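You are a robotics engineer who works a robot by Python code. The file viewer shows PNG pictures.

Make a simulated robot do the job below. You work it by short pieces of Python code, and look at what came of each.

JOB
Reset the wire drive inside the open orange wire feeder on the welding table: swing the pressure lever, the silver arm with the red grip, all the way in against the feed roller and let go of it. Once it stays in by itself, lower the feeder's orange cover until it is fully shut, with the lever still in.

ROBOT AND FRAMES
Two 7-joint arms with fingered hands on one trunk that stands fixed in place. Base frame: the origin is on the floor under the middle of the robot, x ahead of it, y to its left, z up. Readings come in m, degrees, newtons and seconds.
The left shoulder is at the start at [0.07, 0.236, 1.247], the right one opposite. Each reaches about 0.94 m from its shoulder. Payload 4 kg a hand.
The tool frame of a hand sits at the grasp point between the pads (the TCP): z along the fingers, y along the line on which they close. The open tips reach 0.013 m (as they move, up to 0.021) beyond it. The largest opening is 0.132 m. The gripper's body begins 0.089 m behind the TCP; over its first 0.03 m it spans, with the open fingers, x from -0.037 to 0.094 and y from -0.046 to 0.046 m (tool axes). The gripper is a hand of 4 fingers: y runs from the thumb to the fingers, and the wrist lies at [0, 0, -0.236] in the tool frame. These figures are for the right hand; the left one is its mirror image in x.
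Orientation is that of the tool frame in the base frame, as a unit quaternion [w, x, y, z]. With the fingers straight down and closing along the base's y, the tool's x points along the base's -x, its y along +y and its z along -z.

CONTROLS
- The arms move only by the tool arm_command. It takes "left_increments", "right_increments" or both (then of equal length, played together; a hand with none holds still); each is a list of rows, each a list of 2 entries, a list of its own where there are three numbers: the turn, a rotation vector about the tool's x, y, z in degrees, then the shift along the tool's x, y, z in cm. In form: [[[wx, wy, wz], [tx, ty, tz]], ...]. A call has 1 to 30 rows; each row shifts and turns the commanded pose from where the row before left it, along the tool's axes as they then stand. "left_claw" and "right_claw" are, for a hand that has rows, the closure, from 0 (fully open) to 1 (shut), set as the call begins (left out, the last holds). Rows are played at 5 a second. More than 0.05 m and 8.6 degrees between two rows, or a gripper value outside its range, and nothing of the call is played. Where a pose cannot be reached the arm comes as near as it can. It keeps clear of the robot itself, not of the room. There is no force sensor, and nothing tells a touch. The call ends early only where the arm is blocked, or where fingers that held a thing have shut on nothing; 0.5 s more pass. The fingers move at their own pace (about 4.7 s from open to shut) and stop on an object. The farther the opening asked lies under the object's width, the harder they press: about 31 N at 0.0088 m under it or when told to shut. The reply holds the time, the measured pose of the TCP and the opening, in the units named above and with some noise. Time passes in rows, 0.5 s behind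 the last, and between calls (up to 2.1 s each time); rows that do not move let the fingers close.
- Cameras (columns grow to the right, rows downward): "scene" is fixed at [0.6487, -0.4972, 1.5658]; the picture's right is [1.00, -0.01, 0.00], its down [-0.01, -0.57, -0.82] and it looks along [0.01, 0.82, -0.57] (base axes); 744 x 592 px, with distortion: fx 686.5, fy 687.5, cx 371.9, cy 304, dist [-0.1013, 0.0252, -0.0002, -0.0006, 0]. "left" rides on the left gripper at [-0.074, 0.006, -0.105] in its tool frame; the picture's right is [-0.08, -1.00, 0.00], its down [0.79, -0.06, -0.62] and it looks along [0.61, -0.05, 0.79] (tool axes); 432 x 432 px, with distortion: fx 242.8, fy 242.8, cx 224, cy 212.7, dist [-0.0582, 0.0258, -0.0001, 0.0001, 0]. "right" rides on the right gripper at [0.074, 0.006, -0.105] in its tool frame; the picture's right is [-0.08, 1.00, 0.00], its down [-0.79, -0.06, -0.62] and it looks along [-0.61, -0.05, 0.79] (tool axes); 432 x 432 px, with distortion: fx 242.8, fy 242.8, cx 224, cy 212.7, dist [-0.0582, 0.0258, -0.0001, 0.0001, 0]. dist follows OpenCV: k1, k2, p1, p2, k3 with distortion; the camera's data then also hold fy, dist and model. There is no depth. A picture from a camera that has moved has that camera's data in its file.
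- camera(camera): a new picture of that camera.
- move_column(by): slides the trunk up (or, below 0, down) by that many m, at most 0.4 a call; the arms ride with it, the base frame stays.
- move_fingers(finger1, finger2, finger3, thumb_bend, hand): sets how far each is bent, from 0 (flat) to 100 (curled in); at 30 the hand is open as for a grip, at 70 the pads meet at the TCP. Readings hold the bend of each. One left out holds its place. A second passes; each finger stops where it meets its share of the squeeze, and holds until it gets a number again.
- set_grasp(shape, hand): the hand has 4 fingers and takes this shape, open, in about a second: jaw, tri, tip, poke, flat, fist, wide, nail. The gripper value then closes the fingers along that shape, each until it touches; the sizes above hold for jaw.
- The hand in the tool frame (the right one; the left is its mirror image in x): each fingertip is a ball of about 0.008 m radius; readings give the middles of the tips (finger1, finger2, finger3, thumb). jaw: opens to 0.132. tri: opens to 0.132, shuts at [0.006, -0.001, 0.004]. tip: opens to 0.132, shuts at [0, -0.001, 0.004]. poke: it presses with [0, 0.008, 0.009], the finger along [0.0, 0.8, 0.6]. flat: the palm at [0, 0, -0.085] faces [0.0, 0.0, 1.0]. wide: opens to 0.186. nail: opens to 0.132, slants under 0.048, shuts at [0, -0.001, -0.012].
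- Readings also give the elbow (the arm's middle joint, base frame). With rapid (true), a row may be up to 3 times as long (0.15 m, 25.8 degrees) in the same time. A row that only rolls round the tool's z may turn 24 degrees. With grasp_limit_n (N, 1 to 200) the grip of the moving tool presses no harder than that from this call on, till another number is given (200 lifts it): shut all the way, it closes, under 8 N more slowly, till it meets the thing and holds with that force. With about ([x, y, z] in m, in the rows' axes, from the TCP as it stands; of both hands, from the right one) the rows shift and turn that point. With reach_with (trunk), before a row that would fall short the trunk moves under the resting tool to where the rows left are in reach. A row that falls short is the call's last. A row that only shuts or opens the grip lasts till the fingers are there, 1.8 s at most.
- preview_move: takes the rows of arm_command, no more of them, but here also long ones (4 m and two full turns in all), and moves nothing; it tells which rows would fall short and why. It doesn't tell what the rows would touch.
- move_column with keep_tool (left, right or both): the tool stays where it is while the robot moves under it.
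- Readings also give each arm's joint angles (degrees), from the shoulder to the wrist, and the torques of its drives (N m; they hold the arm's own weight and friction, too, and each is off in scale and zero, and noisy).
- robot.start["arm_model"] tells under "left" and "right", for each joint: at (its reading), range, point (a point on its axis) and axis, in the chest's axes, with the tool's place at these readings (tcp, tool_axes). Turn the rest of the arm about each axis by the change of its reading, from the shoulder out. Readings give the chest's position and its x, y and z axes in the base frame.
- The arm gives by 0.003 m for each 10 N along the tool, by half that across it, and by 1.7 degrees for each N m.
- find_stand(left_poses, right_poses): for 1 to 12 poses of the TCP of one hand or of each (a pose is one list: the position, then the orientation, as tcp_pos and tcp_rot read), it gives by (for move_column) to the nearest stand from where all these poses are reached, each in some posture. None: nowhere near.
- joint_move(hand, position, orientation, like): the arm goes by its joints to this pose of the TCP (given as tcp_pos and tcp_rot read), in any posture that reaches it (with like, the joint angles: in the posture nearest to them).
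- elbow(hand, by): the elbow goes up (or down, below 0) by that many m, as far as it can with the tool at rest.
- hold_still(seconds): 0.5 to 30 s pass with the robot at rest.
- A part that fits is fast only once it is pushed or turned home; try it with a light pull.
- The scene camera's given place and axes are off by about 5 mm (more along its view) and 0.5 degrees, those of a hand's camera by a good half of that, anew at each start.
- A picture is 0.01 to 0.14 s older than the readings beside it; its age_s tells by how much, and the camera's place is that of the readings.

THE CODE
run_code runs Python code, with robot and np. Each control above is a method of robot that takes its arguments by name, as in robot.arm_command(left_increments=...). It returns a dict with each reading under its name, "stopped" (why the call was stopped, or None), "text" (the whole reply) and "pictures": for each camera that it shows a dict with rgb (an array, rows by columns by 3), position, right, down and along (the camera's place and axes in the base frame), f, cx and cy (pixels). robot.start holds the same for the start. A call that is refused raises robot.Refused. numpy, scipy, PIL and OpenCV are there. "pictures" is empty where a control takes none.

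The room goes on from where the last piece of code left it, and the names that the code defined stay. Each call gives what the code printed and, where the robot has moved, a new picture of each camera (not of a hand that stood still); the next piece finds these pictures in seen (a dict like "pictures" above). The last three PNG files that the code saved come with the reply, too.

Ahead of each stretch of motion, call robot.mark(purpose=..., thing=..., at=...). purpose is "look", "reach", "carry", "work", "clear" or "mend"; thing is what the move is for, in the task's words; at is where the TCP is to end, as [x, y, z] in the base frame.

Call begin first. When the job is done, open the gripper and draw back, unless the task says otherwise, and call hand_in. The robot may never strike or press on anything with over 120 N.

Request:
begin()

```text
The code runs in /workdir/runs/start0.
t: 0.0
left_tcp_pos: [0.4699, 0.4453, 1.1776]
left_tcp_rot: [-0.001, 0.0, 1.0, -0.001]
left_gripper_width: 0.1319
left_shape: jaw
left_bend: [30.0, 30.0, 30.0, 30.0]
left_fingertips: [[-0.0225, 0.0737, 0.0043], [0.0001, 0.0744, 0.0043], [0.0224, 0.0746, 0.0052], [0.0004, -0.0756, 0.0032]]
left_joint angles: [-13.0, 142.0, 11.1, 99.3, -70.1, 47.7, -150.1]
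left_joint torques: [12.49, 9.59, 4.74, -6.07, 0.0, -0.06, 0.17]
left_elbow: [0.1635, 0.4459, 1.5093]
right_tcp_pos: [0.4856, -0.0153, 1.3095]
right_tcp_rot: [0.001, 0.0, 1.0, 0.0]
right_gripper_width: 0.1322
right_shape: jaw
right_bend: [30.0, 30.0, 30.0, 30.0]
right_fingertips: [[0.023, 0.0737, 0.0049], [0.0001, 0.0745, 0.0053], [-0.0222, 0.0743, 0.0048], [0.0002, -0.0756, 0.0039]]
right_joint angles: [154.5, -3.1, -126.8, 73.8, -83.8, 71.4, 57.5]
right_joint torques: [13.55, 7.05, 2.63, -7.11, 0.02, 0.11, 0.19]
right_elbow: [0.2365, -0.1922, 1.5509]
trunk travel left (down, up): [-0.726, 0.214]
chest position: [0.003, 0.0024, 1.2469]
chest axes: [[1.0, -0.0002, -0.0029], [0.0002, 1.0, -0.0016], [0.0029, 0.0016, 1.0]]
at 0 s; pictures: scene, right, left
```

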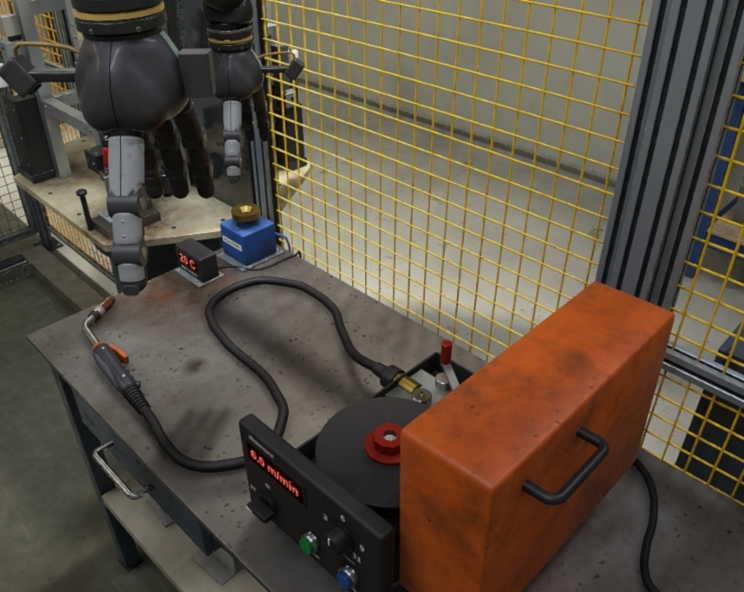

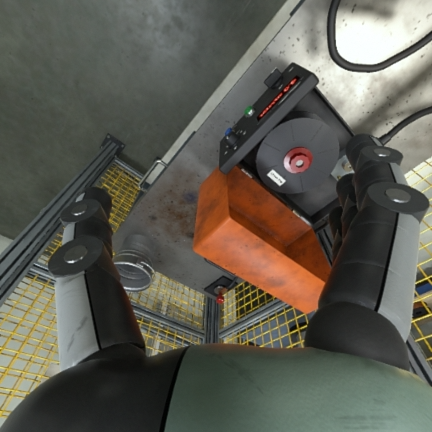

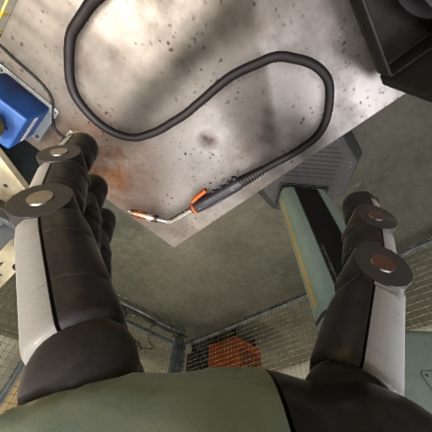

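```python
import numpy as np, cv2
from PIL import Image
print(robot.start.keys())
P=robot.start['pictures']
for k,v in P.items():
    print(k,{a:(b if a!='rgb' else b.shape) for a,b in v.items()})
print(robot.start['arm_model'])
def crop(p,box,s,name):
    im=Image.fromarray(p['rgb'] if isinstance(p,dict) else p).crop(box)
    im=im.resize((int(im.width*s),int(im.height*s)),Image.BICUBIC); im.save(name)
crop(P['scene'],(220,260,700,592),2.5,'a.png')
crop(P['right'],(170,40,400,330),4,'b.png')
crop(P['scene'],(350,320,500,470),7,'c.png')
```

```text
dict_keys(['stopped', 'text', 't', 'left_tcp_pos', 'left_tcp_rot', 'left_gripper_width', 'left_shape', 'left_bend', 'left_fingertips', 'left_joint angles', 'left_joint torques', 'left_elbow', 'right_tcp_pos', 'right_tcp_rot', 'right_gripper_width', 'right_shape', 'right_bend', 'right_fingertips', 'right_joint angles', 'right_joint torques', 'right_elbow', 'trunk travel left (down, up)', 'chest position', 'chest axes', 'pictures', 'arm_model'])
scene {'position': array([ 0.6487, -0.4972,  1.5658]), 'right': array([ 0.9999, -0.0148,  0.    ]), 'down': array([-0.0085, -0.573 , -0.8195]), 'along': array([ 0.0121,  0.8194, -0.5731]), 'f': 686.5, 'cx': 371.9, 'cy': 304.0, 'fy': 687.5, 'dist': array([-0.1013,  0.0252, -0.0002, -0.0006,  0.    ]), 'model': 'radial', 'age_s': 0.026, 'rgb': (592, 744, 3)}
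right {'position': array([ 0.4097, -0.0092,  1.4148]), 'right': array([ 7.650e-02,  9.971e-01, -1.000e-04]), 'down': array([ 0.7856, -0.0601,  0.6158]), 'along': array([ 0.6141, -0.0471, -0.7878]), 'f': 242.8, 'cx': 224.0, 'cy': 212.7, 'fy': 242.8, 'dist': array([-0.0582,  0.0258, -0.0001,  0.0001,  0.    ]), 'model': 'radial', 'age_s': 0.029, 'rgb': (432, 432, 3)}
left {'position': array([0.5433, 0.4529, 1.2847]), 'right': array([ 0.0776, -0.997 ,  0.0017]), 'down': array([-0.7836, -0.06  ,  0.6182]), 'along': array([-0.6163, -0.0493, -0.7859]), 'f': 242.8, 'cx': 224.0, 'cy': 212.7, 'fy': 242.8, 'dist': array([-0.0582,  0.0258, -0.0001,  0.0001,  0.    ]), 'model': 'radial', 'age_s': 0.048, 'rgb': (432, 432, 3)}
{'left': {'at': [-13.03, 141.98, 11.14, 99.28, -70.08, 47.68, -150.14], 'range': [[-66.0, 170.0], [-23.0, 147.0], [-147.0, 147.0], [2.0, 144.0], [-84.0, 84.0], [-115.0, 115.0], [-172.0, 172.0]], 'point': [[0.0664, 0.1602, 0.0007], [0.0664, 0.2335, 0.0009], [0.0847, 0.2975, 0.081], [0.1582, 0.4422, 0.2647], [0.4325, 0.3907, 0.2249], [0.4616, 0.4411, 0.1723], [0.4619, 0.4413, 0.1173]], 'axis': [[0.0, -1.0, -0.0016], [0.9749, 0.0004, -0.2227], [-0.1755, -0.6147, -0.769], [0.0538, 0.7739, -0.631], [-0.3317, -0.5821, -0.7423], [-0.8672, 0.498, -0.003], [-0.0047, -0.0023, 1.0]], 'slides': [False, False, False, False, False, False, False], 'tcp': [0.4627, 0.4417, -0.064], 'tool_axes': [[-1.0, 0.0, -0.0047], [0.0, 1.0, 0.0023], [0.0047, 0.0023, -1.0]]}, 'right': {'at': [154.52, -3.06, -126.76, 73.76, -83.8, 71.43, 57.46], 'range': [[-66.0, 170.0], [-23.0, 147.0], [-147.0, 147.0], [2.0, 144.0], [-84.0, 84.0], [-115.0, 115.0], [-172.0, 172.0]], 'point': [[0.0664, -0.1643, 0.0002], [0.0664, -0.2375, 0.0001], [0.1109, -0.2321, 0.0942], [0.2311, -0.1944, 0.3045], [0.4134, 0.0195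, 0.3262], [0.4763, -0.0204, 0.3014], [0.4765, -0.0202, 0.2464]], 'axis': [[0.0, -1.0, -0.0016], [0.904, 0.0007, -0.4275], [0.4269, 0.0518, 0.9028], [-0.7379, 0.597, 0.3146], [0.2637, -0.1741, 0.9488], [0.5379, 0.843, 0.0052], [0.0051, 0.0029, -1.0]], 'slides': [False, False, False, False, False, False, False], 'tcp': [0.4775, -0.0197, 0.065], 'tool_axes': [[-1.0, 0.0, -0.0051], [0.0, 1.0, 0.0029], [0.0051, 0.0029, -1.0]]}}
at 0 s; pictures: a.png, b.png, c.png
```

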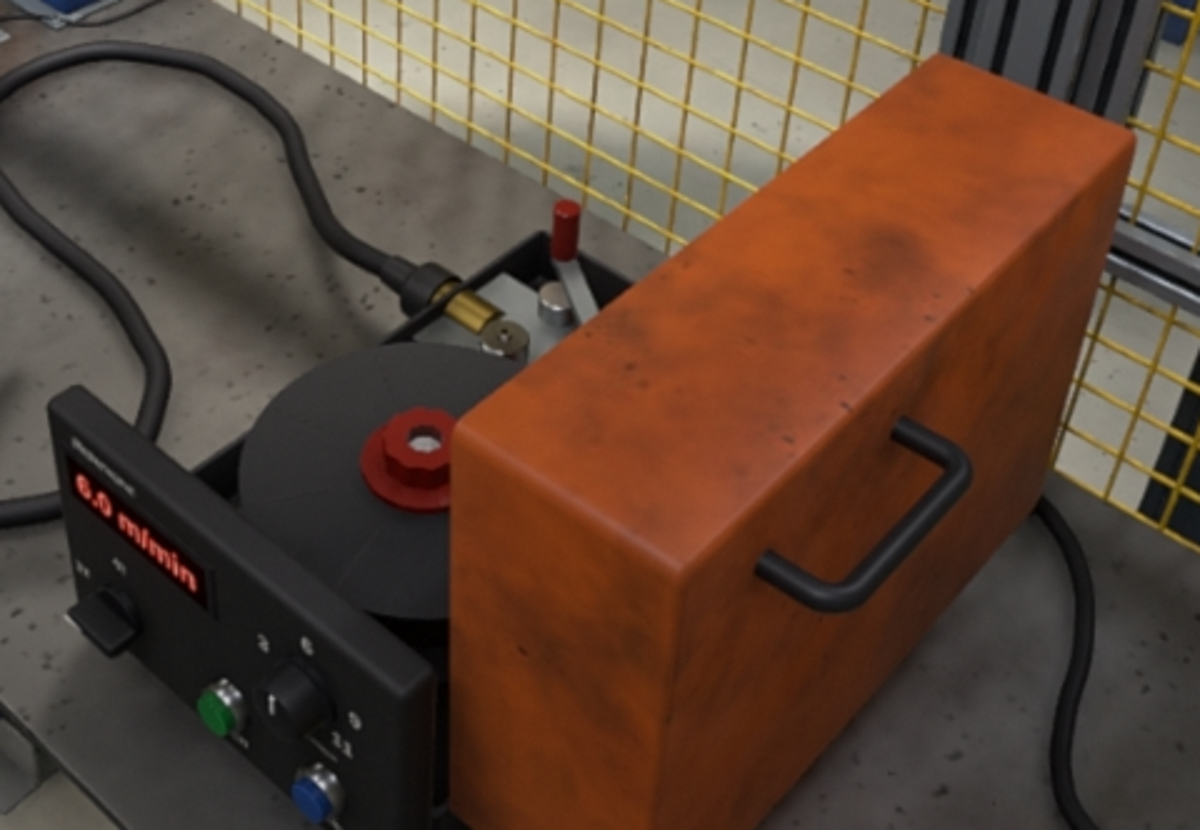

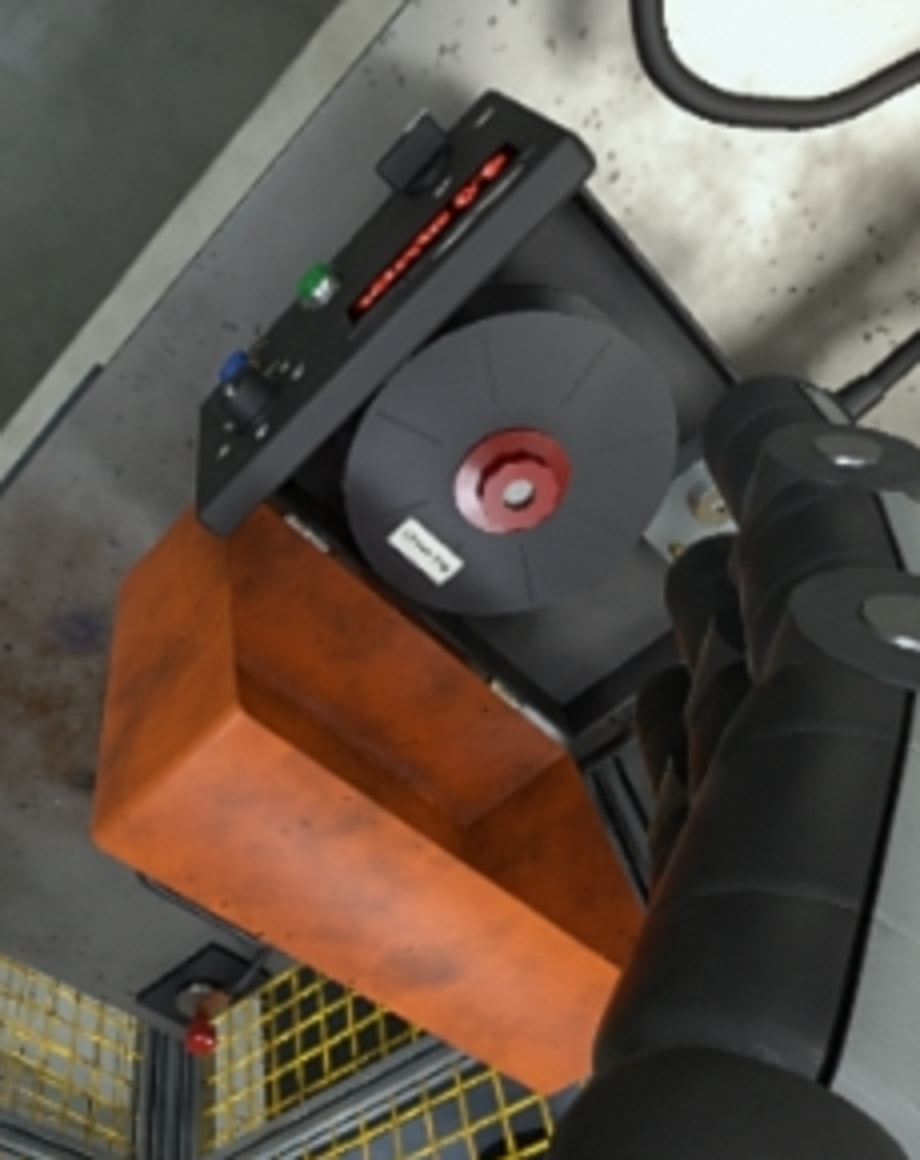

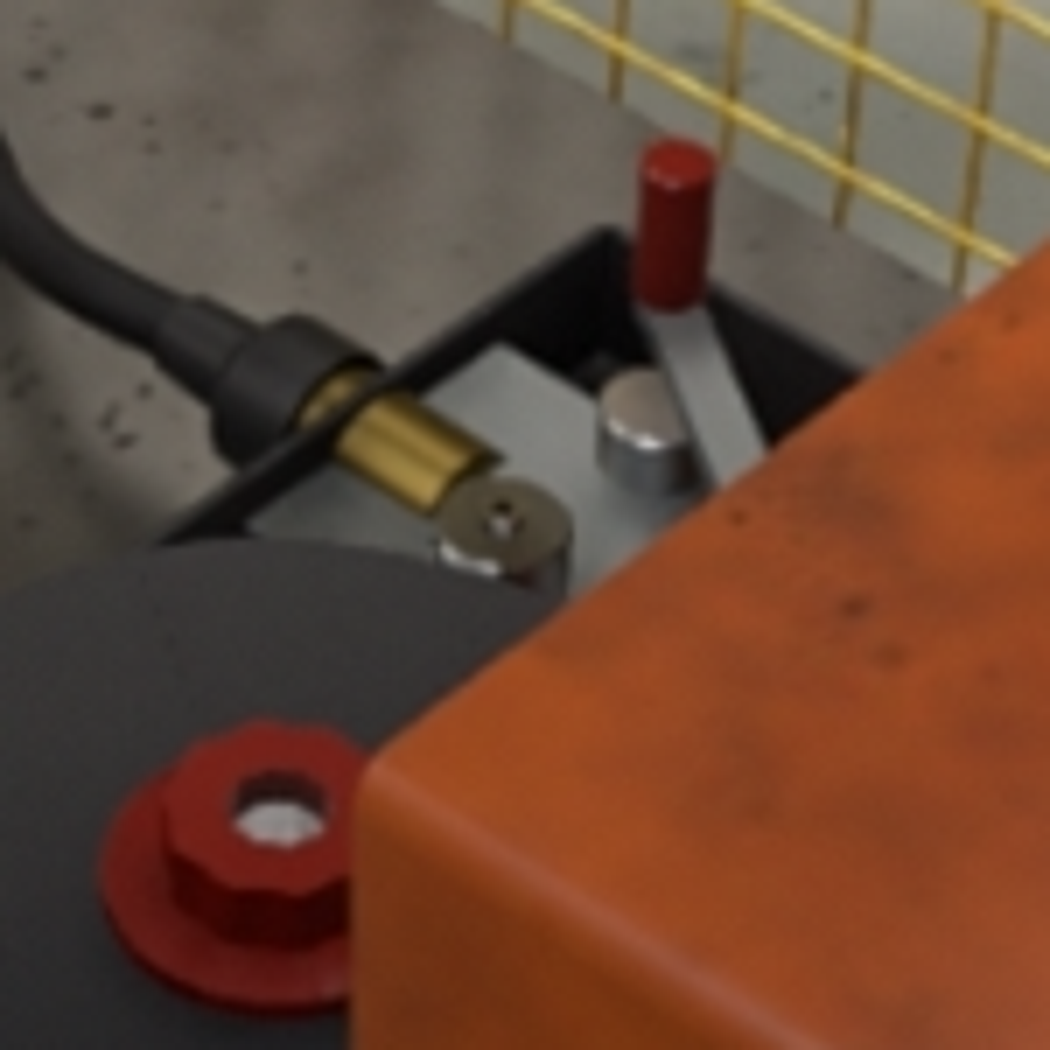

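```python
from scipy.spatial.transform import Rotation as Rot
np.set_printoptions(precision=4,suppress=True,linewidth=150)
def K(p): return np.array([[p['f'],0,p['cx']],[0,p.get('fy',p['f']),p['cy']],[0,0,1.]])
def ray(p,uv):
    xy=cv2.undistortPointsIter(np.array([[uv]],float),K(p),np.array(p['dist'],float),None,None,(3,100,1e-9))[0,0]
    d=xy[0]*np.array(p['right'])+xy[1]*np.array(p['down'])+np.array(p['along'])
    return np.array(p['position']),d/np.linalg.norm(d)
def proj(p,X):
    X=np.atleast_2d(np.array(X,float))
    R=np.array([p['right'],p['down'],p['along']])
    Y=(X-p['position'])@R.T
    uv,_=cv2.projectPoints(Y,np.zeros(3),np.zeros(3),K(p),np.array(p['dist'],float))
    return uv[:,0]
def tri(*obs):
    A=np.zeros((3,3));b=np.zeros(3);rs=[]
    for p,uv in obs:
        o,d=ray(p,uv);M=np.eye(3)-np.outer(d,d);A+=M;b+=M@o;rs.append((o,M))
    X=np.linalg.solve(A,b)
    return X,[round(float(np.linalg.norm(M@(X-o))),4) for o,M in rs]
def onz(p,uv,z):
    o,d=ray(p,uv);return o+d*(z-o[2])/d[2]
def cv_(o,s): return lambda x,y:(o[0]+(x+.5)/s-.5,o[1]+(y+.5)/s-.5)
A=cv_((220,260),2.5);B=cv_((170,40),4);C=cv_((350,320),7)
S0=P['scene'];R0=P['right'];L0=P['left']
for n,a,b in [('hub',C(280,808),B(518,492)),('green',A(215,712),B(312,280)),('blue',A(312,798),B(234,364)),('cov1',A(458,425),B(240,712)),('cov2',A(680,575),B(95,838)),('cov3',A(1133,135),B(545,1095)),('panel a',A(75,387),B(597,160)),('panel b',A(432,668),B(222,537)),('roller',C(503,520),B(708,503))]:
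    print(n,*tri((S0,a),(R0,b)))
print('table corner',*tri((S0,(27,336)),(L0,(175,247))))
print('torch tip',*tri((S0,(112,298)),(L0,(129,213))))
for z in [.85,.88,.9,.92,.95,1.]:
    print(z,onz(S0,C(678,160),z),onz(S0,C(668,295),z))
```

```text
hub [0.6799 0.1482 0.8989] [0.0028, 0.0028]
green [0.5714 0.0347 0.8211] [0.0011, 0.0011]
blue [ 0.6205 -0.0138  0.8172] [0.0023, 0.0023]
cov1 [ 0.685  -0.0193  1.0794] [0.0018, 0.0018]
cov2 [ 0.7607 -0.0963  1.0796] [0.0021, 0.0021]
cov3 [1.0249 0.1621 1.083 ] [0.003, 0.003]
panel a [0.4974 0.1546 0.9345] [0.0011, 0.0011]
panel b [ 0.6766 -0.0259  0.9347] [0.0023, 0.0023]
roller [0.7352 0.3013 0.8294] [0.0052, 0.0052]
table corner [-0.0182  0.5618  0.7557] [0.0008, 0.0008]
torch tip [0.1203 0.6784 0.7668] [0.0031, 0.0031]
0.85 [0.7879 0.4114 0.85  ] [0.7803 0.3608 0.85  ]
0.88 [0.7821 0.3733 0.88  ] [0.7748 0.3249 0.88  ]
0.9 [0.7782 0.3479 0.9   ] [0.7712 0.3009 0.9   ]
0.92 [0.7743 0.3225 0.92  ] [0.7675 0.2769 0.92  ]
0.95 [0.7684 0.2845 0.95  ] [0.762 0.241 0.95 ]
1.0 [0.7587 0.221  1.    ] [0.7528 0.181  1.    ]
at 0 s; pictures: none, as the robot has not moved
```

```python
ang=np.radians(44.6)
U=np.array([np.cos(ang),np.sin(ang),0]);V=np.array([-np.sin(ang),np.cos(ang),0]);Z=np.array([0,0,1.])
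O=np.array([0.685,-0.0193,0])
F=np.array([U,V,Z])
toF=lambda X:(np.array(X)-O)@F.T
frF=lambda x:O+np.array(x)@F
def onv(p,uv,v):
    o,d=ray(p,uv);return o+d*(v-(o-O)@V)/(d@V)
def onu(p,uv,u):
    o,d=ray(p,uv);return o+d*(u-(o-O)@U)/(d@U)
print('cov4',toF(onz(S0,A(942,55),1.081)))
for X in [[0.7607,-0.0963,1.0796],[1.0249,0.1621,1.083],[0.4974,0.1546,0.9345],[0.6766,-0.0259,0.9347],[0.6799,0.1482,0.8989]]: print(toF(X))
print('far corner',toF(onu(S0,C(610,230),0.37)))
print('hinges',toF(onv(R0,B(308,533),0)),toF(onv(R0,B(525,708),0)))
print('handle feet',toF(onv(S0,A(768,565),-.109)),toF(onv(S0,A(903,430),-.109)))
for z in [1.045,1.05,1.055]:
    print('bar',toF(onz(S0,A(850,595),z)),toF(onz(S0,A(958,475),z)))
for z in [.83,.85,.86,.87,.88,.9,.92]:
    print(z,toF(onz(S0,C(678,160),z)),toF(onz(S0,C(668,295),z)),toF(onz(S0,C(503,520),z)),toF(onz(S0,C(645,405),z)),toF(onz(S0,C(742,470),z)))
crop(S0,(500,400,640,530),7,'a.png')
crop(L0,(300,0,432,132),7,'b.png')
```

```text
cov4 [ 0.3748 -0.0021  1.081 ]
[-0.0002 -0.108   1.0796]
[ 0.3694 -0.1095  1.083 ]
[-0.0115  0.2555  0.9345]
[-0.0106  0.0012  0.9347]
[0.114  0.1228 0.8989]
far corner [0.37   0.2491 0.8233]
hinges [ 0.0666 -0.      0.8319] [0.3042 0.     0.8273]
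handle feet [ 0.0681 -0.109   1.0299] [ 0.1717 -0.109   1.0299]
bar [ 0.0655 -0.1461  1.045 ] [ 0.1499 -0.145   1.045 ]
bar [ 0.0614 -0.1477  1.05  ] [ 0.145  -0.1466  1.05  ]
bar [ 0.0573 -0.1493  1.055 ] [ 0.1401 -0.1482  1.055 ]
0.83 [0.3963 0.2498 0.83  ] [0.3543 0.2182 0.83  ] [0.2671 0.1942 0.83  ] [0.3198 0.1965 0.83  ] [0.3179 0.1662 0.83  ]
0.85 [0.3757 0.2344 0.85  ] [0.3348 0.2037 0.85  ] [0.25   0.1804 0.85  ] [0.3012 0.1827 0.85  ] [0.2995 0.1531 0.85  ]
0.86 [0.3654 0.2267 0.86  ] [0.3251 0.1965 0.86  ] [0.2414 0.1735 0.86  ] [0.292  0.1757 0.86  ] [0.2902 0.1466 0.86  ]
0.87 [0.3551 0.2191 0.87  ] [0.3154 0.1892 0.87  ] [0.2329 0.1665 0.87  ] [0.2827 0.1688 0.87  ] [0.281 0.14  0.87 ]
0.88 [0.3448 0.2114 0.88  ] [0.3056 0.182  0.88  ] [0.2243 0.1596 0.88  ] [0.2735 0.1618 0.88  ] [0.2718 0.1335 0.88  ]
0.9 [0.3242 0.1961 0.9   ] [0.2862 0.1675 0.9   ] [0.2073 0.1458 0.9   ] [0.2549 0.1479 0.9   ] [0.2533 0.1204 0.9   ]
0.92 [0.3036 0.1807 0.92  ] [0.2667 0.153  0.92  ] [0.1902 0.1319 0.92  ] [0.2364 0.134  0.92  ] [0.2349 0.1073 0.92  ]
at 0 s; pictures: a.png, b.png
```

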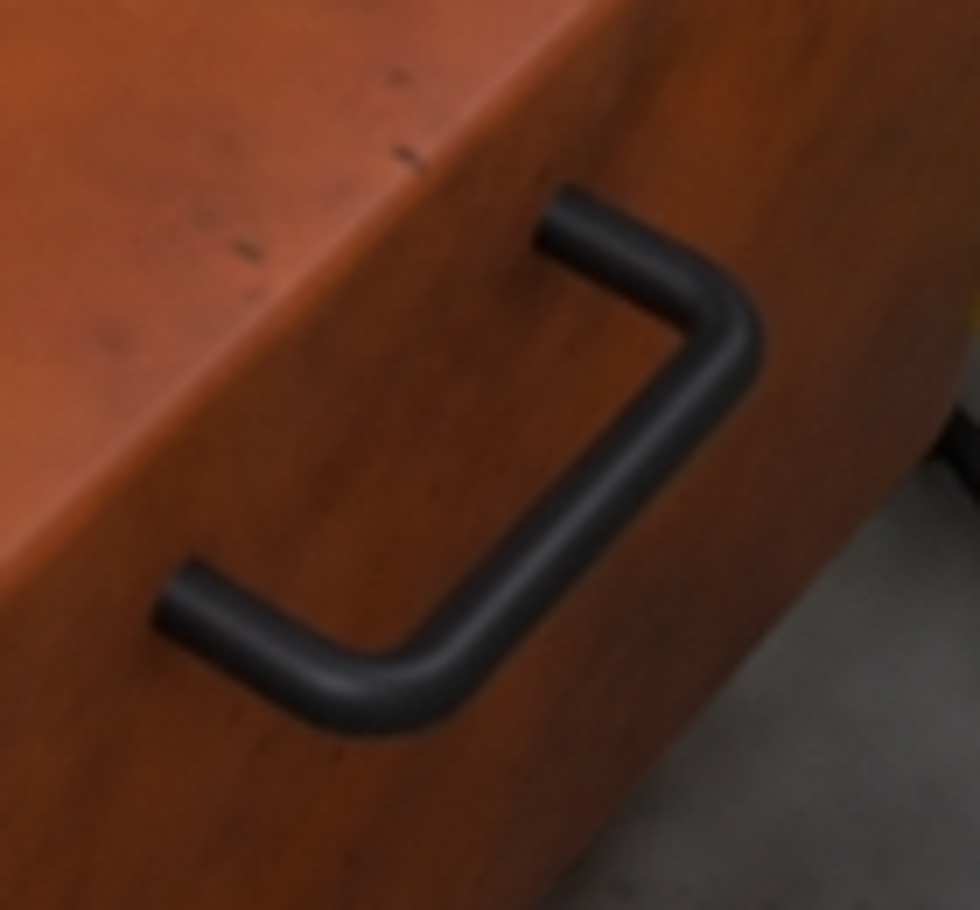

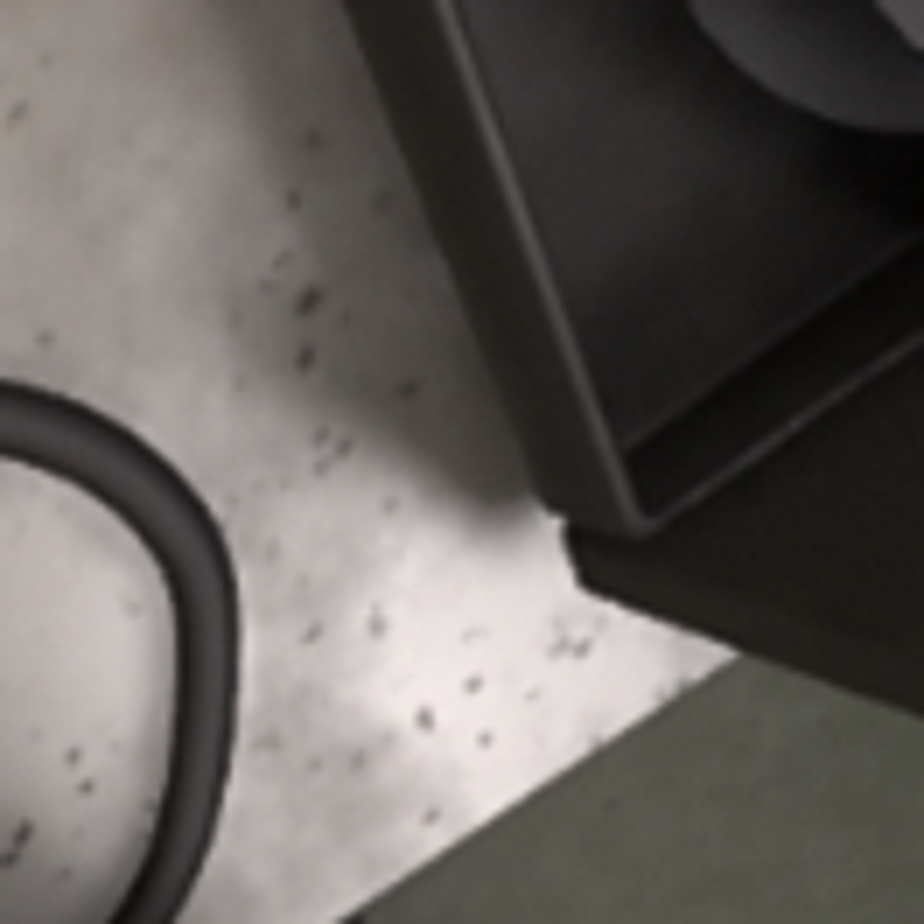

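```python
from scipy.optimize import least_squares
D=cv_((500,400),7)
print('feet',toF(onv(S0,D(180,592),-.109)),toF(onv(S0,D(557,218),-.109)))
for z in [1.028,1.031,1.034]:
    print('bar',toF(onz(S0,D(470,640),z)),toF(onz(S0,D(690,390),z)),'legs',toF(onz(S0,D(290,665),z)),toF(onz(S0,D(660,275),z)))
print('table back',toF(onz(S0,C(600,100),.756)),toF(onz(S0,C(900,280),.756)))
AM=robot.start['arm_model']
last=robot.start
def fk(side,q,st=None,dz=0,pts=False):
    st=st or last
    m=AM[side];R=np.eye(3);t=np.zeros(3);ps=[]
    for i in range(7):
        a=np.array(m['axis'][i]);a/=np.linalg.norm(a);p=np.array(m['point'][i])
        ps.append(R@p+t)
        Ri=cv2.Rodrigues(a*np.radians(q[i]-m['at'][i]))[0]
        t=R@(p-Ri@p)+t;R=R@Ri
    Cx=np.array(st['chest axes']).T;c=np.array(st['chest position'])+[0,0,dz]
    p=Cx@(R@np.array(m['tcp'])+t)+c;Rt=Cx@R@np.array(m['tool_axes']).T
    if pts: return p,Rt,[Cx@x+c for x in ps]
    return p,Rt
for s in ['left','right']:
    print(fk(s,last[s+'_joint angles']),last[s+'_tcp_pos'])
for q4 in [2,10,20,30,40,60]:
  for q5 in [-80,0,80]:
    q=np.array(AM['right']['at']);q[3]=q4;q[4]=q5
    p,R,ps=fk('right',q,pts=True)
    print(q4,q5,np.linalg.norm(ps[5]-ps[1]).round(3),end=' | ')
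  print()
p,R,ps=fk('right',[0,0,0,0,0,0,0],pts=True);print(p,R,np.array(ps))
```

```text
feet [ 0.0638 -0.109   1.0359] [ 0.166  -0.109   1.0356]
bar [ 0.0915 -0.1411  1.028 ] [ 0.156  -0.1398  1.028 ] legs [ 0.0699 -0.1249  1.028 ] [ 0.1739 -0.1242  1.028 ]
bar [ 0.089  -0.1421  1.031 ] [ 0.1531 -0.1407  1.031 ] legs [ 0.0675 -0.1259  1.031 ] [ 0.171  -0.1253  1.031 ]
bar [ 0.0865 -0.1431  1.034 ] [ 0.1502 -0.1417  1.034 ] legs [ 0.0651 -0.127   1.034 ] [ 0.168  -0.1263  1.034 ]
table back [0.4781 0.3392 0.756 ] [0.474  0.2318 0.756 ]
(array([0.4653, 0.444 , 1.1809]), array([[-1.    , -0.001 ,  0.0012],
       [-0.001 ,  1.    ,  0.001 ],
       [-0.0012,  0.001 , -1.    ]])) [0.4699, 0.4453, 1.1776]
(array([ 0.4807, -0.0175,  1.31  ]), array([[-1.    ,  0.001 ,  0.0019],
       [ 0.001 ,  1.    , -0.0004],
       [-0.0019, -0.0004, -1.    ]])) [0.4856, -0.0153, 1.3095]
2 -80 0.647 | 2 0 0.707 | 2 80 0.647 | 
10 -80 0.649 | 10 0 0.709 | 10 80 0.649 | 
20 -80 0.647 | 20 0 0.706 | 20 80 0.647 | 
30 -80 0.64 | 30 0 0.698 | 30 80 0.64 | 
40 -80 0.629 | 40 0 0.685 | 40 80 0.629 | 
60 -80 0.592 | 60 0 0.643 | 60 80 0.592 | 
[ 0.0694 -0.2354  0.3048] [[ 0.0003  1.      0.    ]
 [ 1.     -0.0003 -0.0002]
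 [-0.0002  0.     -1.    ]] [[ 0.0694 -0.1619  1.2472]
 [ 0.0694 -0.2351  1.2472]
 [ 0.0694 -0.2351  1.1429]
 [ 0.1008 -0.2352  0.8998]
 [ 0.0694 -0.2352  0.6197]
 [ 0.0694 -0.2353  0.5412]
 [ 0.0695 -0.2353  0.4862]]
at 0 s; pictures: none, as the robot has not moved
```

```python
def ik(side,p,R,q0,dz=0,w=0.002):
    rg=np.array(AM[side]['range']);q0=np.clip(np.array(q0,float),rg[:,0]+1.1,rg[:,1]-1.1)
    def f(q):
        pp,RR=fk(side,q,dz=dz)
        return np.r_[(pp-p)*10,Rot.from_matrix(RR@R.T).as_rotvec()*2,w*np.radians(q-q0)]
    r=least_squares(f,q0,bounds=(rg[:,0]+1,rg[:,1]-1),x_scale=50,max_nfev=60)
    return r.x,np.linalg.norm(r.fun[:3])/10,np.degrees(np.linalg.norm(r.fun[3:6])/2)
def quat(R):
    q=Rot.from_matrix(R).as_quat();return [float(q[3]),float(q[0]),float(q[1]),float(q[2])]
def mat(q): return Rot.from_quat([q[1],q[2],q[3],q[0]]).as_matrix()
def rot(a,d): return Rot.from_rotvec(np.array(a,float)/np.linalg.norm(a)*np.radians(d)).as_matrix()
def Rh(al,be):
    al,be=np.radians([al,be]);n=V*np.cos(al)-Z*np.sin(al)
    z=U*np.cos(be)+n*np.sin(be);x=U*np.sin(be)-n*np.cos(be)
    return np.array([x,np.cross(z,x),z]).T
H=frF([0,0,0.828])
def arc(X,th): return H+rot(U,-th)@(np.array(X)-H)
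print(toF(arc(frF([.08,-.143,1.035]),90)))
import time
t0=time.time()
qr=last['right_joint angles']
for dz in [-.1,-.18]:
  for al,be in [(0,20),(0,28),(20,25),(30,30),(45,30),(60,35)]:
    q=qr;out=[]
    for th in [0,45,90]:
        q,e,er=ik('right',arc(frF([.08,-.14,1.035]),th),rot(U,-th*(90-al)/90)@Rh(al,be),q,dz)
        out.append((q.round(0).tolist(),round(e,4)))
    print(dz,al,be,out)
print(time.time()-t0)
```

```text
[0.08  0.207 0.971]
-0.1 0 20 [([83.0, 21.0, -112.0, 35.0, 36.0, 45.0, -68.0], np.float64(0.0)), ([118.0, 24.0, -136.0, 92.0, 20.0, 1.0, -108.0], np.float64(0.0)), ([120.0, 2.0, -135.0, 108.0, 3.0, -41.0, -134.0], np.float64(0.0))]
-0.1 0 28 [([81.0, 9.0, -87.0, 10.0, -0.0, 72.0, -99.0], np.float64(0.0011)), ([108.0, 30.0, -115.0, 87.0, -2.0, 14.0, -119.0], np.float64(0.0)), ([113.0, 8.0, -120.0, 106.0, -17.0, -33.0, -136.0], np.float64(0.0))]
-0.1 20 25 [([86.0, 18.0, -115.0, 28.0, 31.0, 53.0, -84.0], np.float64(0.0)), ([122.0, 23.0, -137.0, 91.0, 14.0, 5.0, -114.0], np.float64(0.0)), ([122.0, 1.0, -133.0, 108.0, -5.0, -35.0, -128.0], np.float64(0.0))]
-0.1 30 30 [([87.0, 10.0, -47.0, 9.0, -67.0, 30.0, 171.0], np.float64(0.0141)), ([59.0, -4.0, -3.0, 75.0, -83.0, -40.0, 171.0], np.float64(0.0052)), ([36.0, -7.0, -31.0, 103.0, -53.0, -66.0, 145.0], np.float64(0.0))]
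-0.1 45 30 [([91.0, 9.0, -67.0, 9.0, -61.0, 40.0, 171.0], np.float64(0.0055)), ([60.0, -2.0, -7.0, 78.0, -83.0, -42.0, 171.0], np.float64(0.0012)), ([45.0, 1.0, -41.0, 102.0, -55.0, -59.0, 161.0], np.float64(0.0))]
-0.1 60 35 [([96.0, 6.0, -85.0, 9.0, -57.0, 45.0, 171.0], np.float64(0.0019)), ([65.0, 2.0, -16.0, 75.0, -83.0, -40.0, 171.0], np.float64(0.0041)), ([49.0, -3.0, -38.0, 98.0, -69.0, -61.0, 171.0], np.float64(0.0))]
-0.18 0 20 [([92.0, 24.0, -114.0, 42.0, 31.0, 42.0, -65.0], np.float64(0.0)), ([127.0, 24.0, -136.0, 91.0, 16.0, 5.0, -101.0], np.float64(0.0)), ([131.0, 4.0, -131.0, 111.0, -5.0, -34.0, -124.0], np.float64(0.0))]
-0.18 0 28 [([87.0, 15.0, -96.0, 20.0, 17.0, 66.0, -78.0], np.float64(0.0)), ([124.0, 25.0, -129.0, 85.0, 9.0, 18.0, -103.0], np.float64(0.0)), ([132.0, 4.0, -127.0, 108.0, -15.0, -23.0, -120.0], np.float64(0.0))]
-0.18 20 25 [([95.0, 20.0, -118.0, 33.0, 31.0, 52.0, -78.0], np.float64(0.0)), ([130.0, 22.0, -137.0, 89.0, 12.0, 11.0, -106.0], np.float64(0.0)), ([132.0, 4.0, -129.0, 109.0, -12.0, -28.0, -122.0], np.float64(0.0))]
-0.18 30 30 [([92.0, 11.0, -36.0, 9.0, -72.0, 19.0, 171.0], np.float64(0.0153)), ([68.0, -4.0, -2.0, 69.0, -83.0, -38.0, 171.0], np.float64(0.0185)), ([49.0, -14.0, -24.0, 99.0, -83.0, -69.0, 171.0], np.float64(0.0002))]
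-0.18 45 30 [([97.0, 9.0, -61.0, 9.0, -67.0, 33.0, 171.0], np.float64(0.0085)), ([69.0, -2.0, -7.0, 72.0, -83.0, -39.0, 171.0], np.float64(0.0138)), ([49.0, -14.0, -24.0, 99.0, -83.0, -69.0, 171.0], np.float64(0.0002))]
-0.18 60 35 [([102.0, 6.0, -82.0, 9.0, -63.0, 42.0, 171.0], np.float64(0.0065)), ([76.0, 3.0, -18.0, 67.0, -83.0, -33.0, 171.0], np.float64(0.0159)), ([50.0, -15.0, -24.0, 96.0, -83.0, -70.0, 171.0], np.float64(0.0082))]
2.7607436180114746
at 0 s; pictures: none, as the robot has not moved
```

```python
crop(S0,(0,0,320,310),3.5,'a.png'); crop(R0,(0,0,432,432),2.5,'b.png')
```

```text
at 0 s; pictures: a.png, b.png
```

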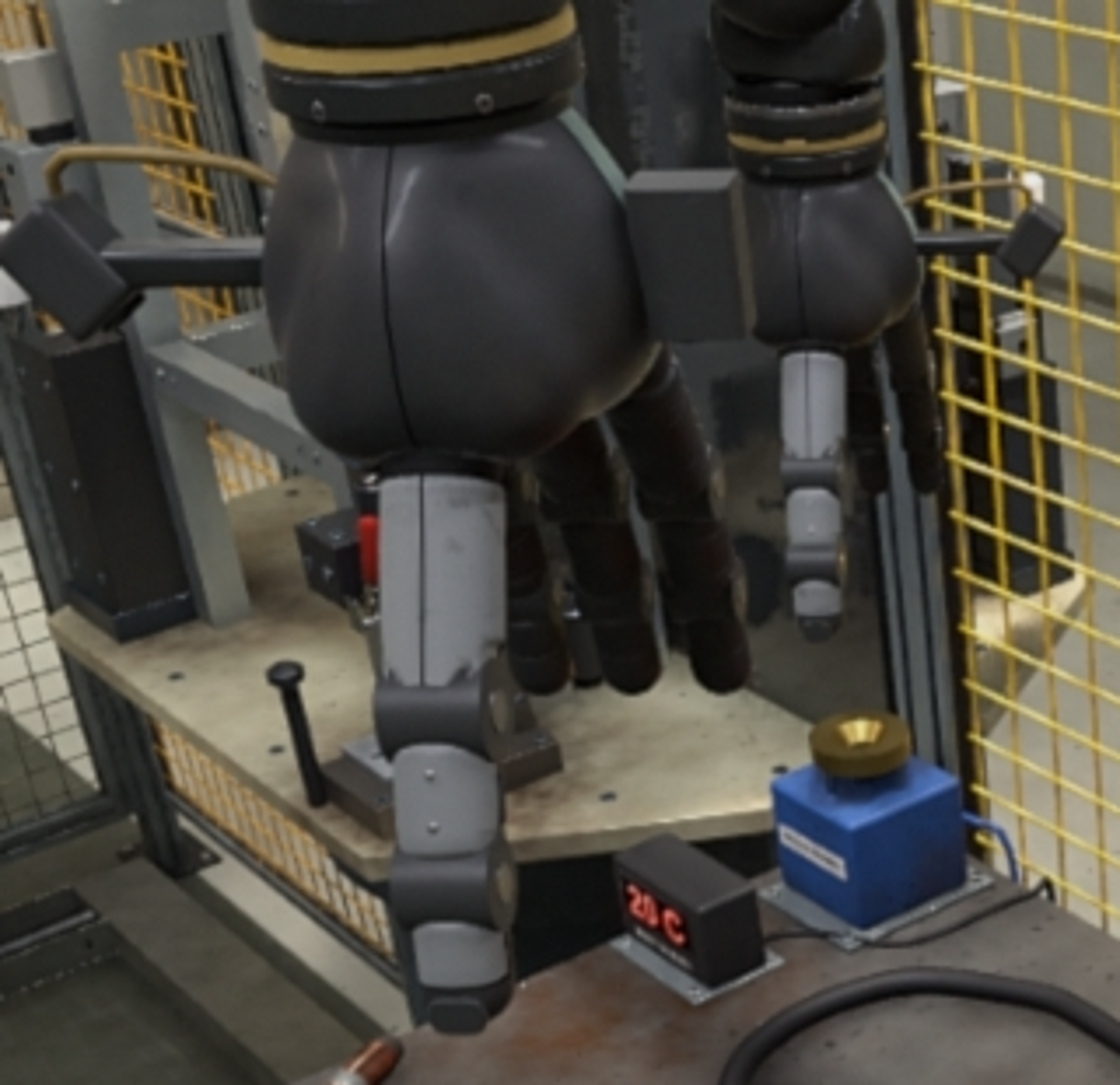

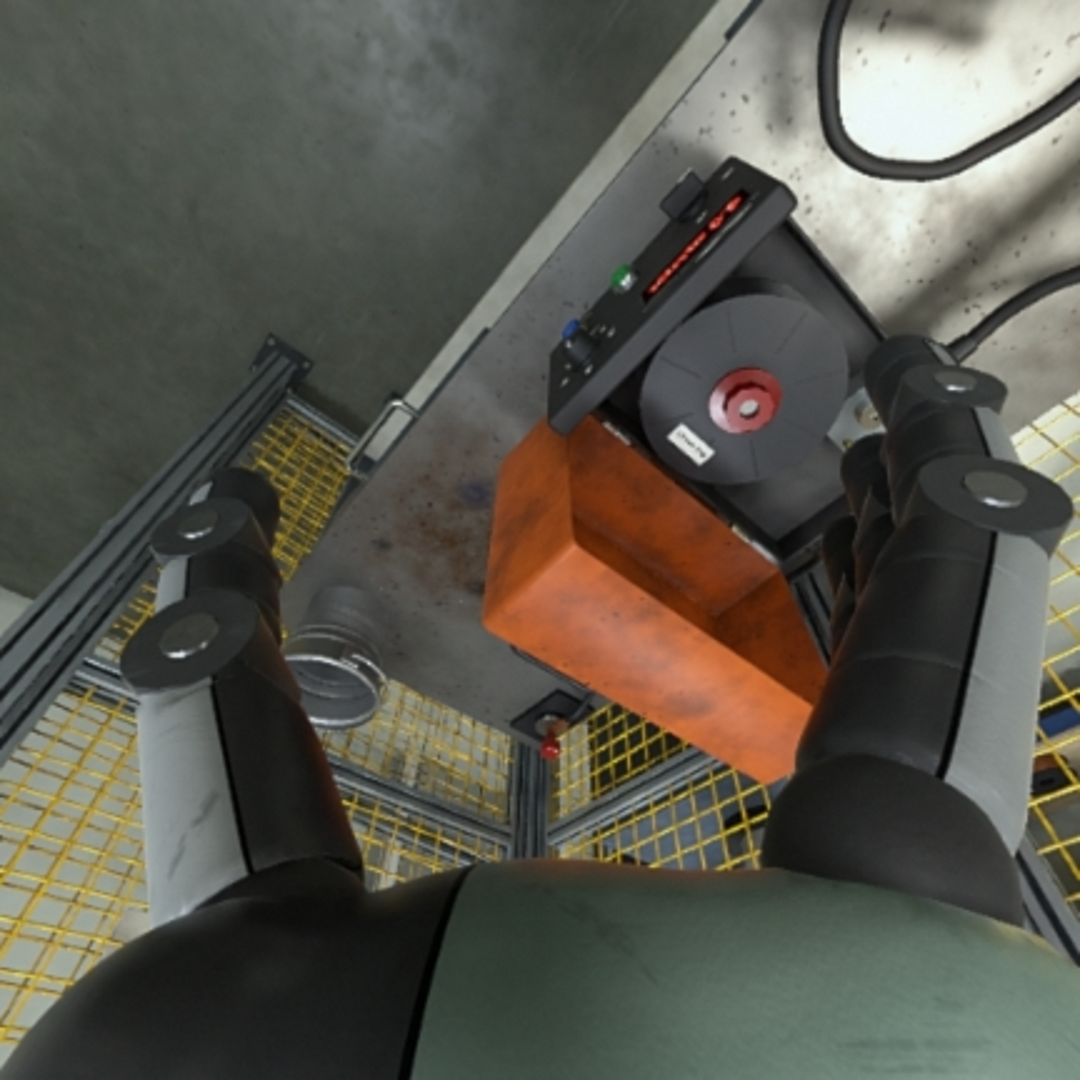

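```python
R_down=np.diag([-1.,1,-1])
def Rl(yaw,tilt,az):
    d=np.array([np.cos(np.radians(az)),np.sin(np.radians(az)),0])
    return rot(np.cross(-Z,d),tilt)@rot(Z,yaw)@R_down
from scipy.spatial.transform import Slerp
def seg(p0,R0_,p1,R1,n=None,step=.03,astep=6.,ease=False):
    p0=np.array(p0,float);p1=np.array(p1,float)
    rv=Rot.from_matrix(R1@R0_.T).as_rotvec()
    if n is None: n=int(max(1,np.ceil(max(np.linalg.norm(p1-p0)/step,np.degrees(np.linalg.norm(rv))/astep))))
    out=[]
    for i in range(1,n+1):
        s=i/n
        if ease: s=.5*s+.5*(3*s*s-2*s**3)
        out.append((p0+(p1-p0)*s,Rot.from_rotvec(rv*s).as_matrix()@R0_))
    return out
G=frF([.35,.215,.865]);print(G)
pl=np.array(last['left_tcp_pos'])+[0,0,-.13]
for yaw,tilt,az in [(0,25,0),(-20,25,-20),(-45,25,-20),(-45,25,-45),(-60,20,0),(30,25,30)]:
    R1=Rl(yaw,tilt,az);q=last['left_joint angles'];o=[]
    path=seg(pl,R_down,G-.11*R1[:,2],R1,8)+seg(G-.11*R1[:,2],R1,G,R1,3)
    for i,(p,R) in enumerate(path):
        q,e,er=ik('left',p,R,q,-.13)
        if i in(7,10): o.append((q.round(0).tolist(),round(float(e),4)))
    print(yaw,tilt,az,o, fk('left',q,dz=-.13,pts=True)[2][3])
```

```text
[0.7832 0.3795 0.865 ]
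0 25 0 [([-51.0, 146.0, 35.0, 73.0, -47.0, 24.0, -138.0], 0.0), ([-65.0, 146.0, 39.0, 66.0, -38.0, 18.0, -139.0], 0.0093)] [0.3508 0.4138 1.2212]
-20 25 -20 [([-50.0, 146.0, 26.0, 68.0, -35.0, 37.0, -155.0], 0.0), ([-65.0, 146.0, 34.0, 62.0, -30.0, 29.0, -155.0], 0.0083)] [0.3503 0.4156 1.2192]
-45 25 -20 [([-46.0, 146.0, 18.0, 73.0, -23.0, 36.0, -171.0], 0.0042), ([-62.0, 146.0, 26.0, 65.0, -19.0, 29.0, -171.0], 0.01)] [0.3446 0.4187 1.229 ]
-45 25 -45 [([-55.0, 146.0, 19.0, 56.0, -17.0, 55.0, -171.0], 0.005), ([-65.0, 146.0, 26.0, 58.0, -16.0, 42.0, -171.0], 0.0165)] [0.3494 0.4186 1.2165]
-60 20 0 [([-42.0, 146.0, 16.0, 83.0, -21.0, 26.0, -171.0], 0.0198), ([-57.0, 146.0, 18.0, 73.0, -12.0, 23.0, -171.0], 0.0247)] [0.3327 0.422  1.2501]
30 25 30 [([-65.0, 146.0, 66.0, 67.0, -75.0, 0.0, -119.0], 0.0058), ([-65.0, 146.0, 44.0, 71.0, -48.0, 6.0, -111.0], 0.0223)] [0.3511 0.4121 1.2233]
at 0 s; pictures: none, as the robot has not moved
```

```python
for dz in [-.18,-.22,-.26]:
  pl=np.array(last['left_tcp_pos'])+[0,0,dz]
  for yaw,tilt,az in [(-20,25,-20),(-25,30,-25),(-25,20,-15)]:
    R1=Rl(yaw,tilt,az);q=last['left_joint angles'];o=[]
    path=seg(pl,R_down,G-.11*R1[:,2],R1,8)+seg(G-.11*R1[:,2],R1,G,R1,3)
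    for i,(p,R) in enumerate(path):
        q,e,er=ik('left',p,R,q,dz)
        if i in(7,10): o.append((q.round(0).tolist(),round(float(e),4)))
    print(dz,yaw,tilt,az,o, fk('left',q,dz=dz,pts=True)[2][3])
  for al,be in [(0,28),(20,25),(30,28)]:
    q=[90,20,-110,30,30,50,-80];out=[]
    for th in [0,45,90]:
        q,e,er=ik('right',arc(frF([.08,-.14,1.035]),th),rot(U,-th*(90-al)/90)@Rh(al,be),q,dz)
        out.append((q.round(0).tolist(),round(float(e),4)))
    print('   R',al,be,out)
R1=Rl(-20,25,-20)
print(robot.find_stand(left_poses=[G.tolist()+quat(R1)],right_poses=[frF([.08,-.14,1.035]).tolist()+quat(Rh(0,28))])['text'])
```

```text
-0.18 -20 25 -20 [([-49.0, 146.0, 33.0, 62.0, -46.0, 40.0, -162.0], 0.0), ([-65.0, 146.0, 44.0, 56.0, -44.0, 31.0, -165.0], 0.004)] [0.3511 0.4121 1.1734]
-0.18 -25 30 -25 [([-44.0, 142.0, 26.0, 70.0, -33.0, 39.0, -160.0], 0.0), ([-61.0, 146.0, 32.0, 60.0, -28.0, 35.0, -159.0], 0.0)] [0.3433 0.4162 1.186 ]
-0.18 -25 20 -15 [([-51.0, 146.0, 40.0, 61.0, -55.0, 35.0, -171.0], 0.0077), ([-65.0, 146.0, 46.0, 57.0, -48.0, 28.0, -171.0], 0.0111)] [0.3511 0.4113 1.1744]
   R 0 28 [([86.0, 14.0, -96.0, 20.0, 18.0, 66.0, -77.0], 0.0), ([128.0, 22.0, -137.0, 85.0, 17.0, 17.0, -97.0], 0.0), ([135.0, 2.0, -130.0, 108.0, -12.0, -23.0, -118.0], 0.0)]
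   R 20 25 [([95.0, 20.0, -117.0, 34.0, 28.0, 52.0, -80.0], 0.0), ([130.0, 22.0, -137.0, 89.0, 11.0, 11.0, -107.0], 0.0), ([131.0, 4.0, -128.0, 109.0, -12.0, -28.0, -122.0], 0.0)]
   R 30 28 [([96.0, 17.0, -121.0, 28.0, 29.0, 57.0, -85.0], 0.0), ([132.0, 19.0, -139.0, 88.0, 10.0, 14.0, -108.0], 0.0), ([136.0, 1.0, -131.0, 108.0, -11.0, -23.0, -117.0], 0.0)]
-0.22 -20 25 -20 [([-50.0, 146.0, 42.0, 56.0, -58.0, 39.0, -171.0], 0.0013), ([-64.0, 146.0, 51.0, 52.0, -53.0, 30.0, -171.0], 0.0041)] [0.3502 0.4098 1.1393]
-0.22 -25 30 -25 [([-42.0, 144.0, 26.0, 67.0, -36.0, 43.0, -161.0], 0.0), ([-59.0, 146.0, 36.0, 57.0, -35.0, 37.0, -163.0], 0.0)] [0.339  0.4147 1.1574]
-0.22 -25 20 -15 [([-48.0, 146.0, 40.0, 61.0, -56.0, 36.0, -171.0], 0.0113), ([-61.0, 146.0, 46.0, 57.0, -51.0, 29.0, -171.0], 0.0123)] [0.3438 0.4113 1.152 ]
   R 0 28 [([90.0, 15.0, -97.0, 21.0, 18.0, 66.0, -74.0], 0.0), ([128.0, 24.0, -130.0, 83.0, 9.0, 21.0, -98.0], 0.0), ([135.0, 6.0, -124.0, 107.0, -18.0, -19.0, -119.0], 0.0)]
   R 20 25 [([98.0, 20.0, -117.0, 33.0, 27.0, 53.0, -78.0], 0.0), ([134.0, 21.0, -137.0, 87.0, 11.0, 14.0, -103.0], 0.0), ([138.0, 3.0, -129.0, 108.0, -12.0, -23.0, -117.0], 0.0)]
   R 30 28 [([99.0, 17.0, -120.0, 27.0, 27.0, 59.0, -84.0], 0.0), ([136.0, 19.0, -138.0, 85.0, 9.0, 18.0, -105.0], 0.0), ([142.0, 1.0, -132.0, 107.0, -11.0, -18.0, -113.0], 0.0)]
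-0.26 -20 25 -20 [([-46.0, 146.0, 42.0, 56.0, -60.0, 40.0, -171.0], 0.0056), ([-61.0, 146.0, 50.0, 53.0, -55.0, 32.0, -171.0], 0.0067)] [0.3419 0.41   1.1178]
-0.26 -25 30 -25 [([-41.0, 146.0, 27.0, 62.0, -41.0, 48.0, -164.0], 0.0), ([-59.0, 146.0, 44.0, 53.0, -46.0, 38.0, -171.0], 0.0006)] [0.3386 0.412  1.122 ]
-0.26 -25 20 -15 [([-44.0, 146.0, 40.0, 61.0, -57.0, 38.0, -171.0], 0.0155), ([-58.0, 146.0, 46.0, 58.0, -52.0, 31.0, -171.0], 0.0148)] [0.3348 0.4115 1.13  ]
   R 0 28 [([93.0, 14.0, -97.0, 20.0, 15.0, 67.0, -72.0], 0.0), ([131.0, 23.0, -129.0, 80.0, 8.0, 25.0, -96.0], 0.0), ([145.0, 2.0, -130.0, 106.0, -12.0, -12.0, -112.0], 0.0)]
   R 20 25 [([101.0, 19.0, -116.0, 31.0, 25.0, 56.0, -77.0], 0.0), ([137.0, 20.0, -137.0, 84.0, 11.0, 18.0, -99.0], 0.0), ([146.0, 2.0, -132.0, 107.0, -9.0, -17.0, -112.0], 0.0)]
   R 30 28 [([102.0, 15.0, -118.0, 23.0, 23.0, 63.0, -83.0], 0.0), ([138.0, 18.0, -138.0, 82.0, 8.0, 22.0, -102.0], 0.0), ([146.0, 1.0, -132.0, 106.0, -10.0, -12.0, -111.0], 0.0)]
by: None
at 0 s; pictures: scene
```

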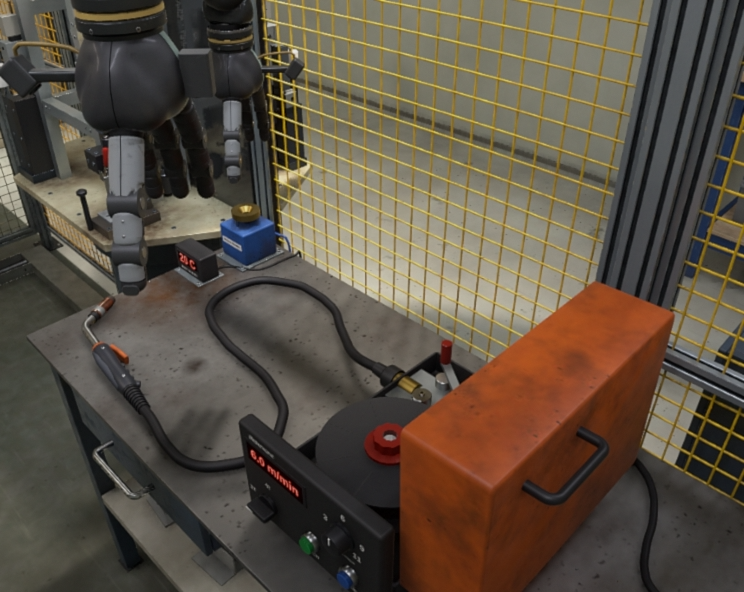

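```python
for a in [(-20,25,-20),(-25,30,-25),(-45,25,-20),(-20,35,-20)]:
    print('L',a,robot.find_stand(left_poses=[G.tolist()+quat(Rl(*a))])['text'])
for a in [(0,0),(0,10),(0,15),(0,20),(0,25),(30,20),(30,25),(60,25),(60,30),(90,35),(90,45)]:
    print('R',a,robot.find_stand(right_poses=[frF([.08,-.14,1.035]).tolist()+quat(Rh(*a))])['text'])
```

```text
L (-20, 25, -20) by: -0.1
L (-25, 30, -25) by: -0.1
L (-45, 25, -20) by: -0.1
L (-20, 35, -20) by: -0.2
R (0, 0) by: -0.2
R (0, 10) by: -0.2
R (0, 15) by: -0.2
R (0, 20) by: -0.2
R (0, 25) by: None
R (30, 20) by: -0.1
R (30, 25) by: None
R (60, 25) by: -0.1
R (60, 30) by: -0.1
R (90, 35) by: 0.0
R (90, 45) by: 0.0
at 0 s; pictures: scene
```

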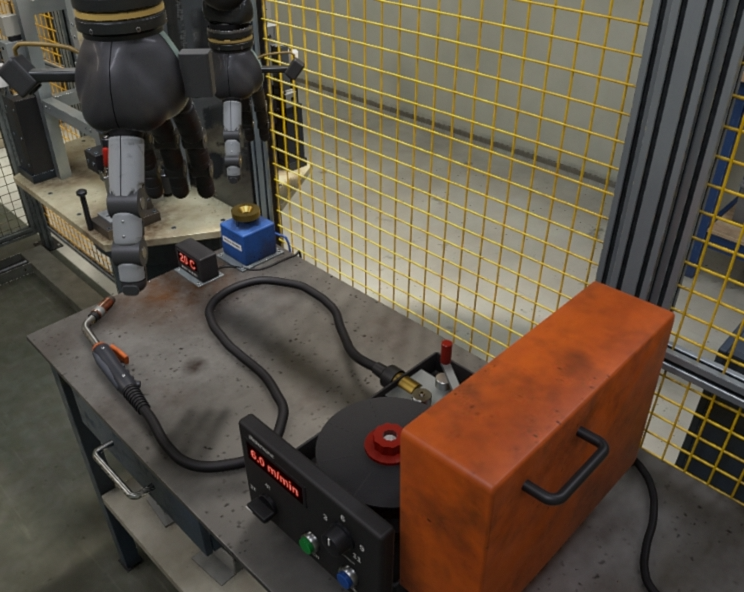

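```python
def pose(side,st=None):
    st=st or last
    return np.array(st[side+'_tcp_pos']),mat(st[side+'_tcp_rot'])
def rows(p0,R0_,path):
    out=[];p,R=np.array(p0),R0_
    for p1,R1 in path:
        out.append([np.degrees(Rot.from_matrix(R.T@R1).as_rotvec()).tolist(),(100*R.T@(p1-p)).tolist()])
        p,R=p1,R1
    return out
RL=Rl(-22,33,-22)
robot.mark(purpose='reach',thing='pressure lever (red grip)',at=G.round(3).tolist())
last=robot.move_column(by=-.19);print(last['text'])
p0,Rr=pose('left')
pre=G-.10*RL[:,2]+[0,0,.01]
path=seg(p0,Rr,pre,RL,12,ease=True)+seg(pre,RL,G,RL,4)
print(robot.preview_move(left_increments=rows(p0,Rr,path))['text'])
print(toF(p0),toF(pre))
```

```text
t: 2.9
left_tcp_pos: [0.469, 0.447, 0.9881]
left_tcp_rot: [-0.001, 0.0, 1.0, -0.001]
left_gripper_width: 0.1319
left_shape: jaw
left_bend: [30.0, 30.0, 30.0, 30.0]
left_fingertips: [[-0.0225, 0.0737, 0.0043], [0.0001, 0.0744, 0.0043], [0.0224, 0.0746, 0.0052], [0.0004, -0.0756, 0.0032]]
left_joint angles: [-13.1, 142.0, 11.3, 99.0, -70.4, 47.8, -150.4]
left_joint torques: [12.21, 9.06, 4.83, -5.88, 0.07, -0.15, 0.21]
left_elbow: [0.1639, 0.4427, 1.3218]
right_tcp_pos: [0.4844, -0.0161, 1.1203]
right_tcp_rot: [0.0, 0.0, 1.0, -0.001]
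right_gripper_width: 0.1322
right_shape: jaw
right_bend: [30.0, 30.0, 30.0, 30.0]
right_fingertips: [[0.023, 0.0737, 0.0049], [0.0001, 0.0745, 0.0053], [-0.0222, 0.0743, 0.0048], [0.0002, -0.0756, 0.0039]]
right_joint angles: [154.7, -3.4, -127.3, 73.5, -83.7, 71.9, 57.2]
right_joint torques: [13.1, 7.47, 2.83, -7.11, 0.08, 0.04, 0.24]
right_elbow: [0.2352, -0.1905, 1.3612]
trunk travel left (down, up): [-0.536, 0.404]
chest position: [0.0029, 0.0011, 1.0569]
chest axes: [[1.0, 0.0, -0.0026], [0.0, 1.0, -0.0014], [0.0026, 0.0014, 1.0]]
every row is in reach
left fingertips at the last pose, as now bent (base frame): [[0.831, 0.437, 0.876], [0.813, 0.445, 0.863], [0.795, 0.452, 0.85], [0.756, 0.306, 0.863]]
[0.1736 0.4837 0.9881] [0.3284 0.265  0.9589]
at 3 s; pictures: scene, right, left
```

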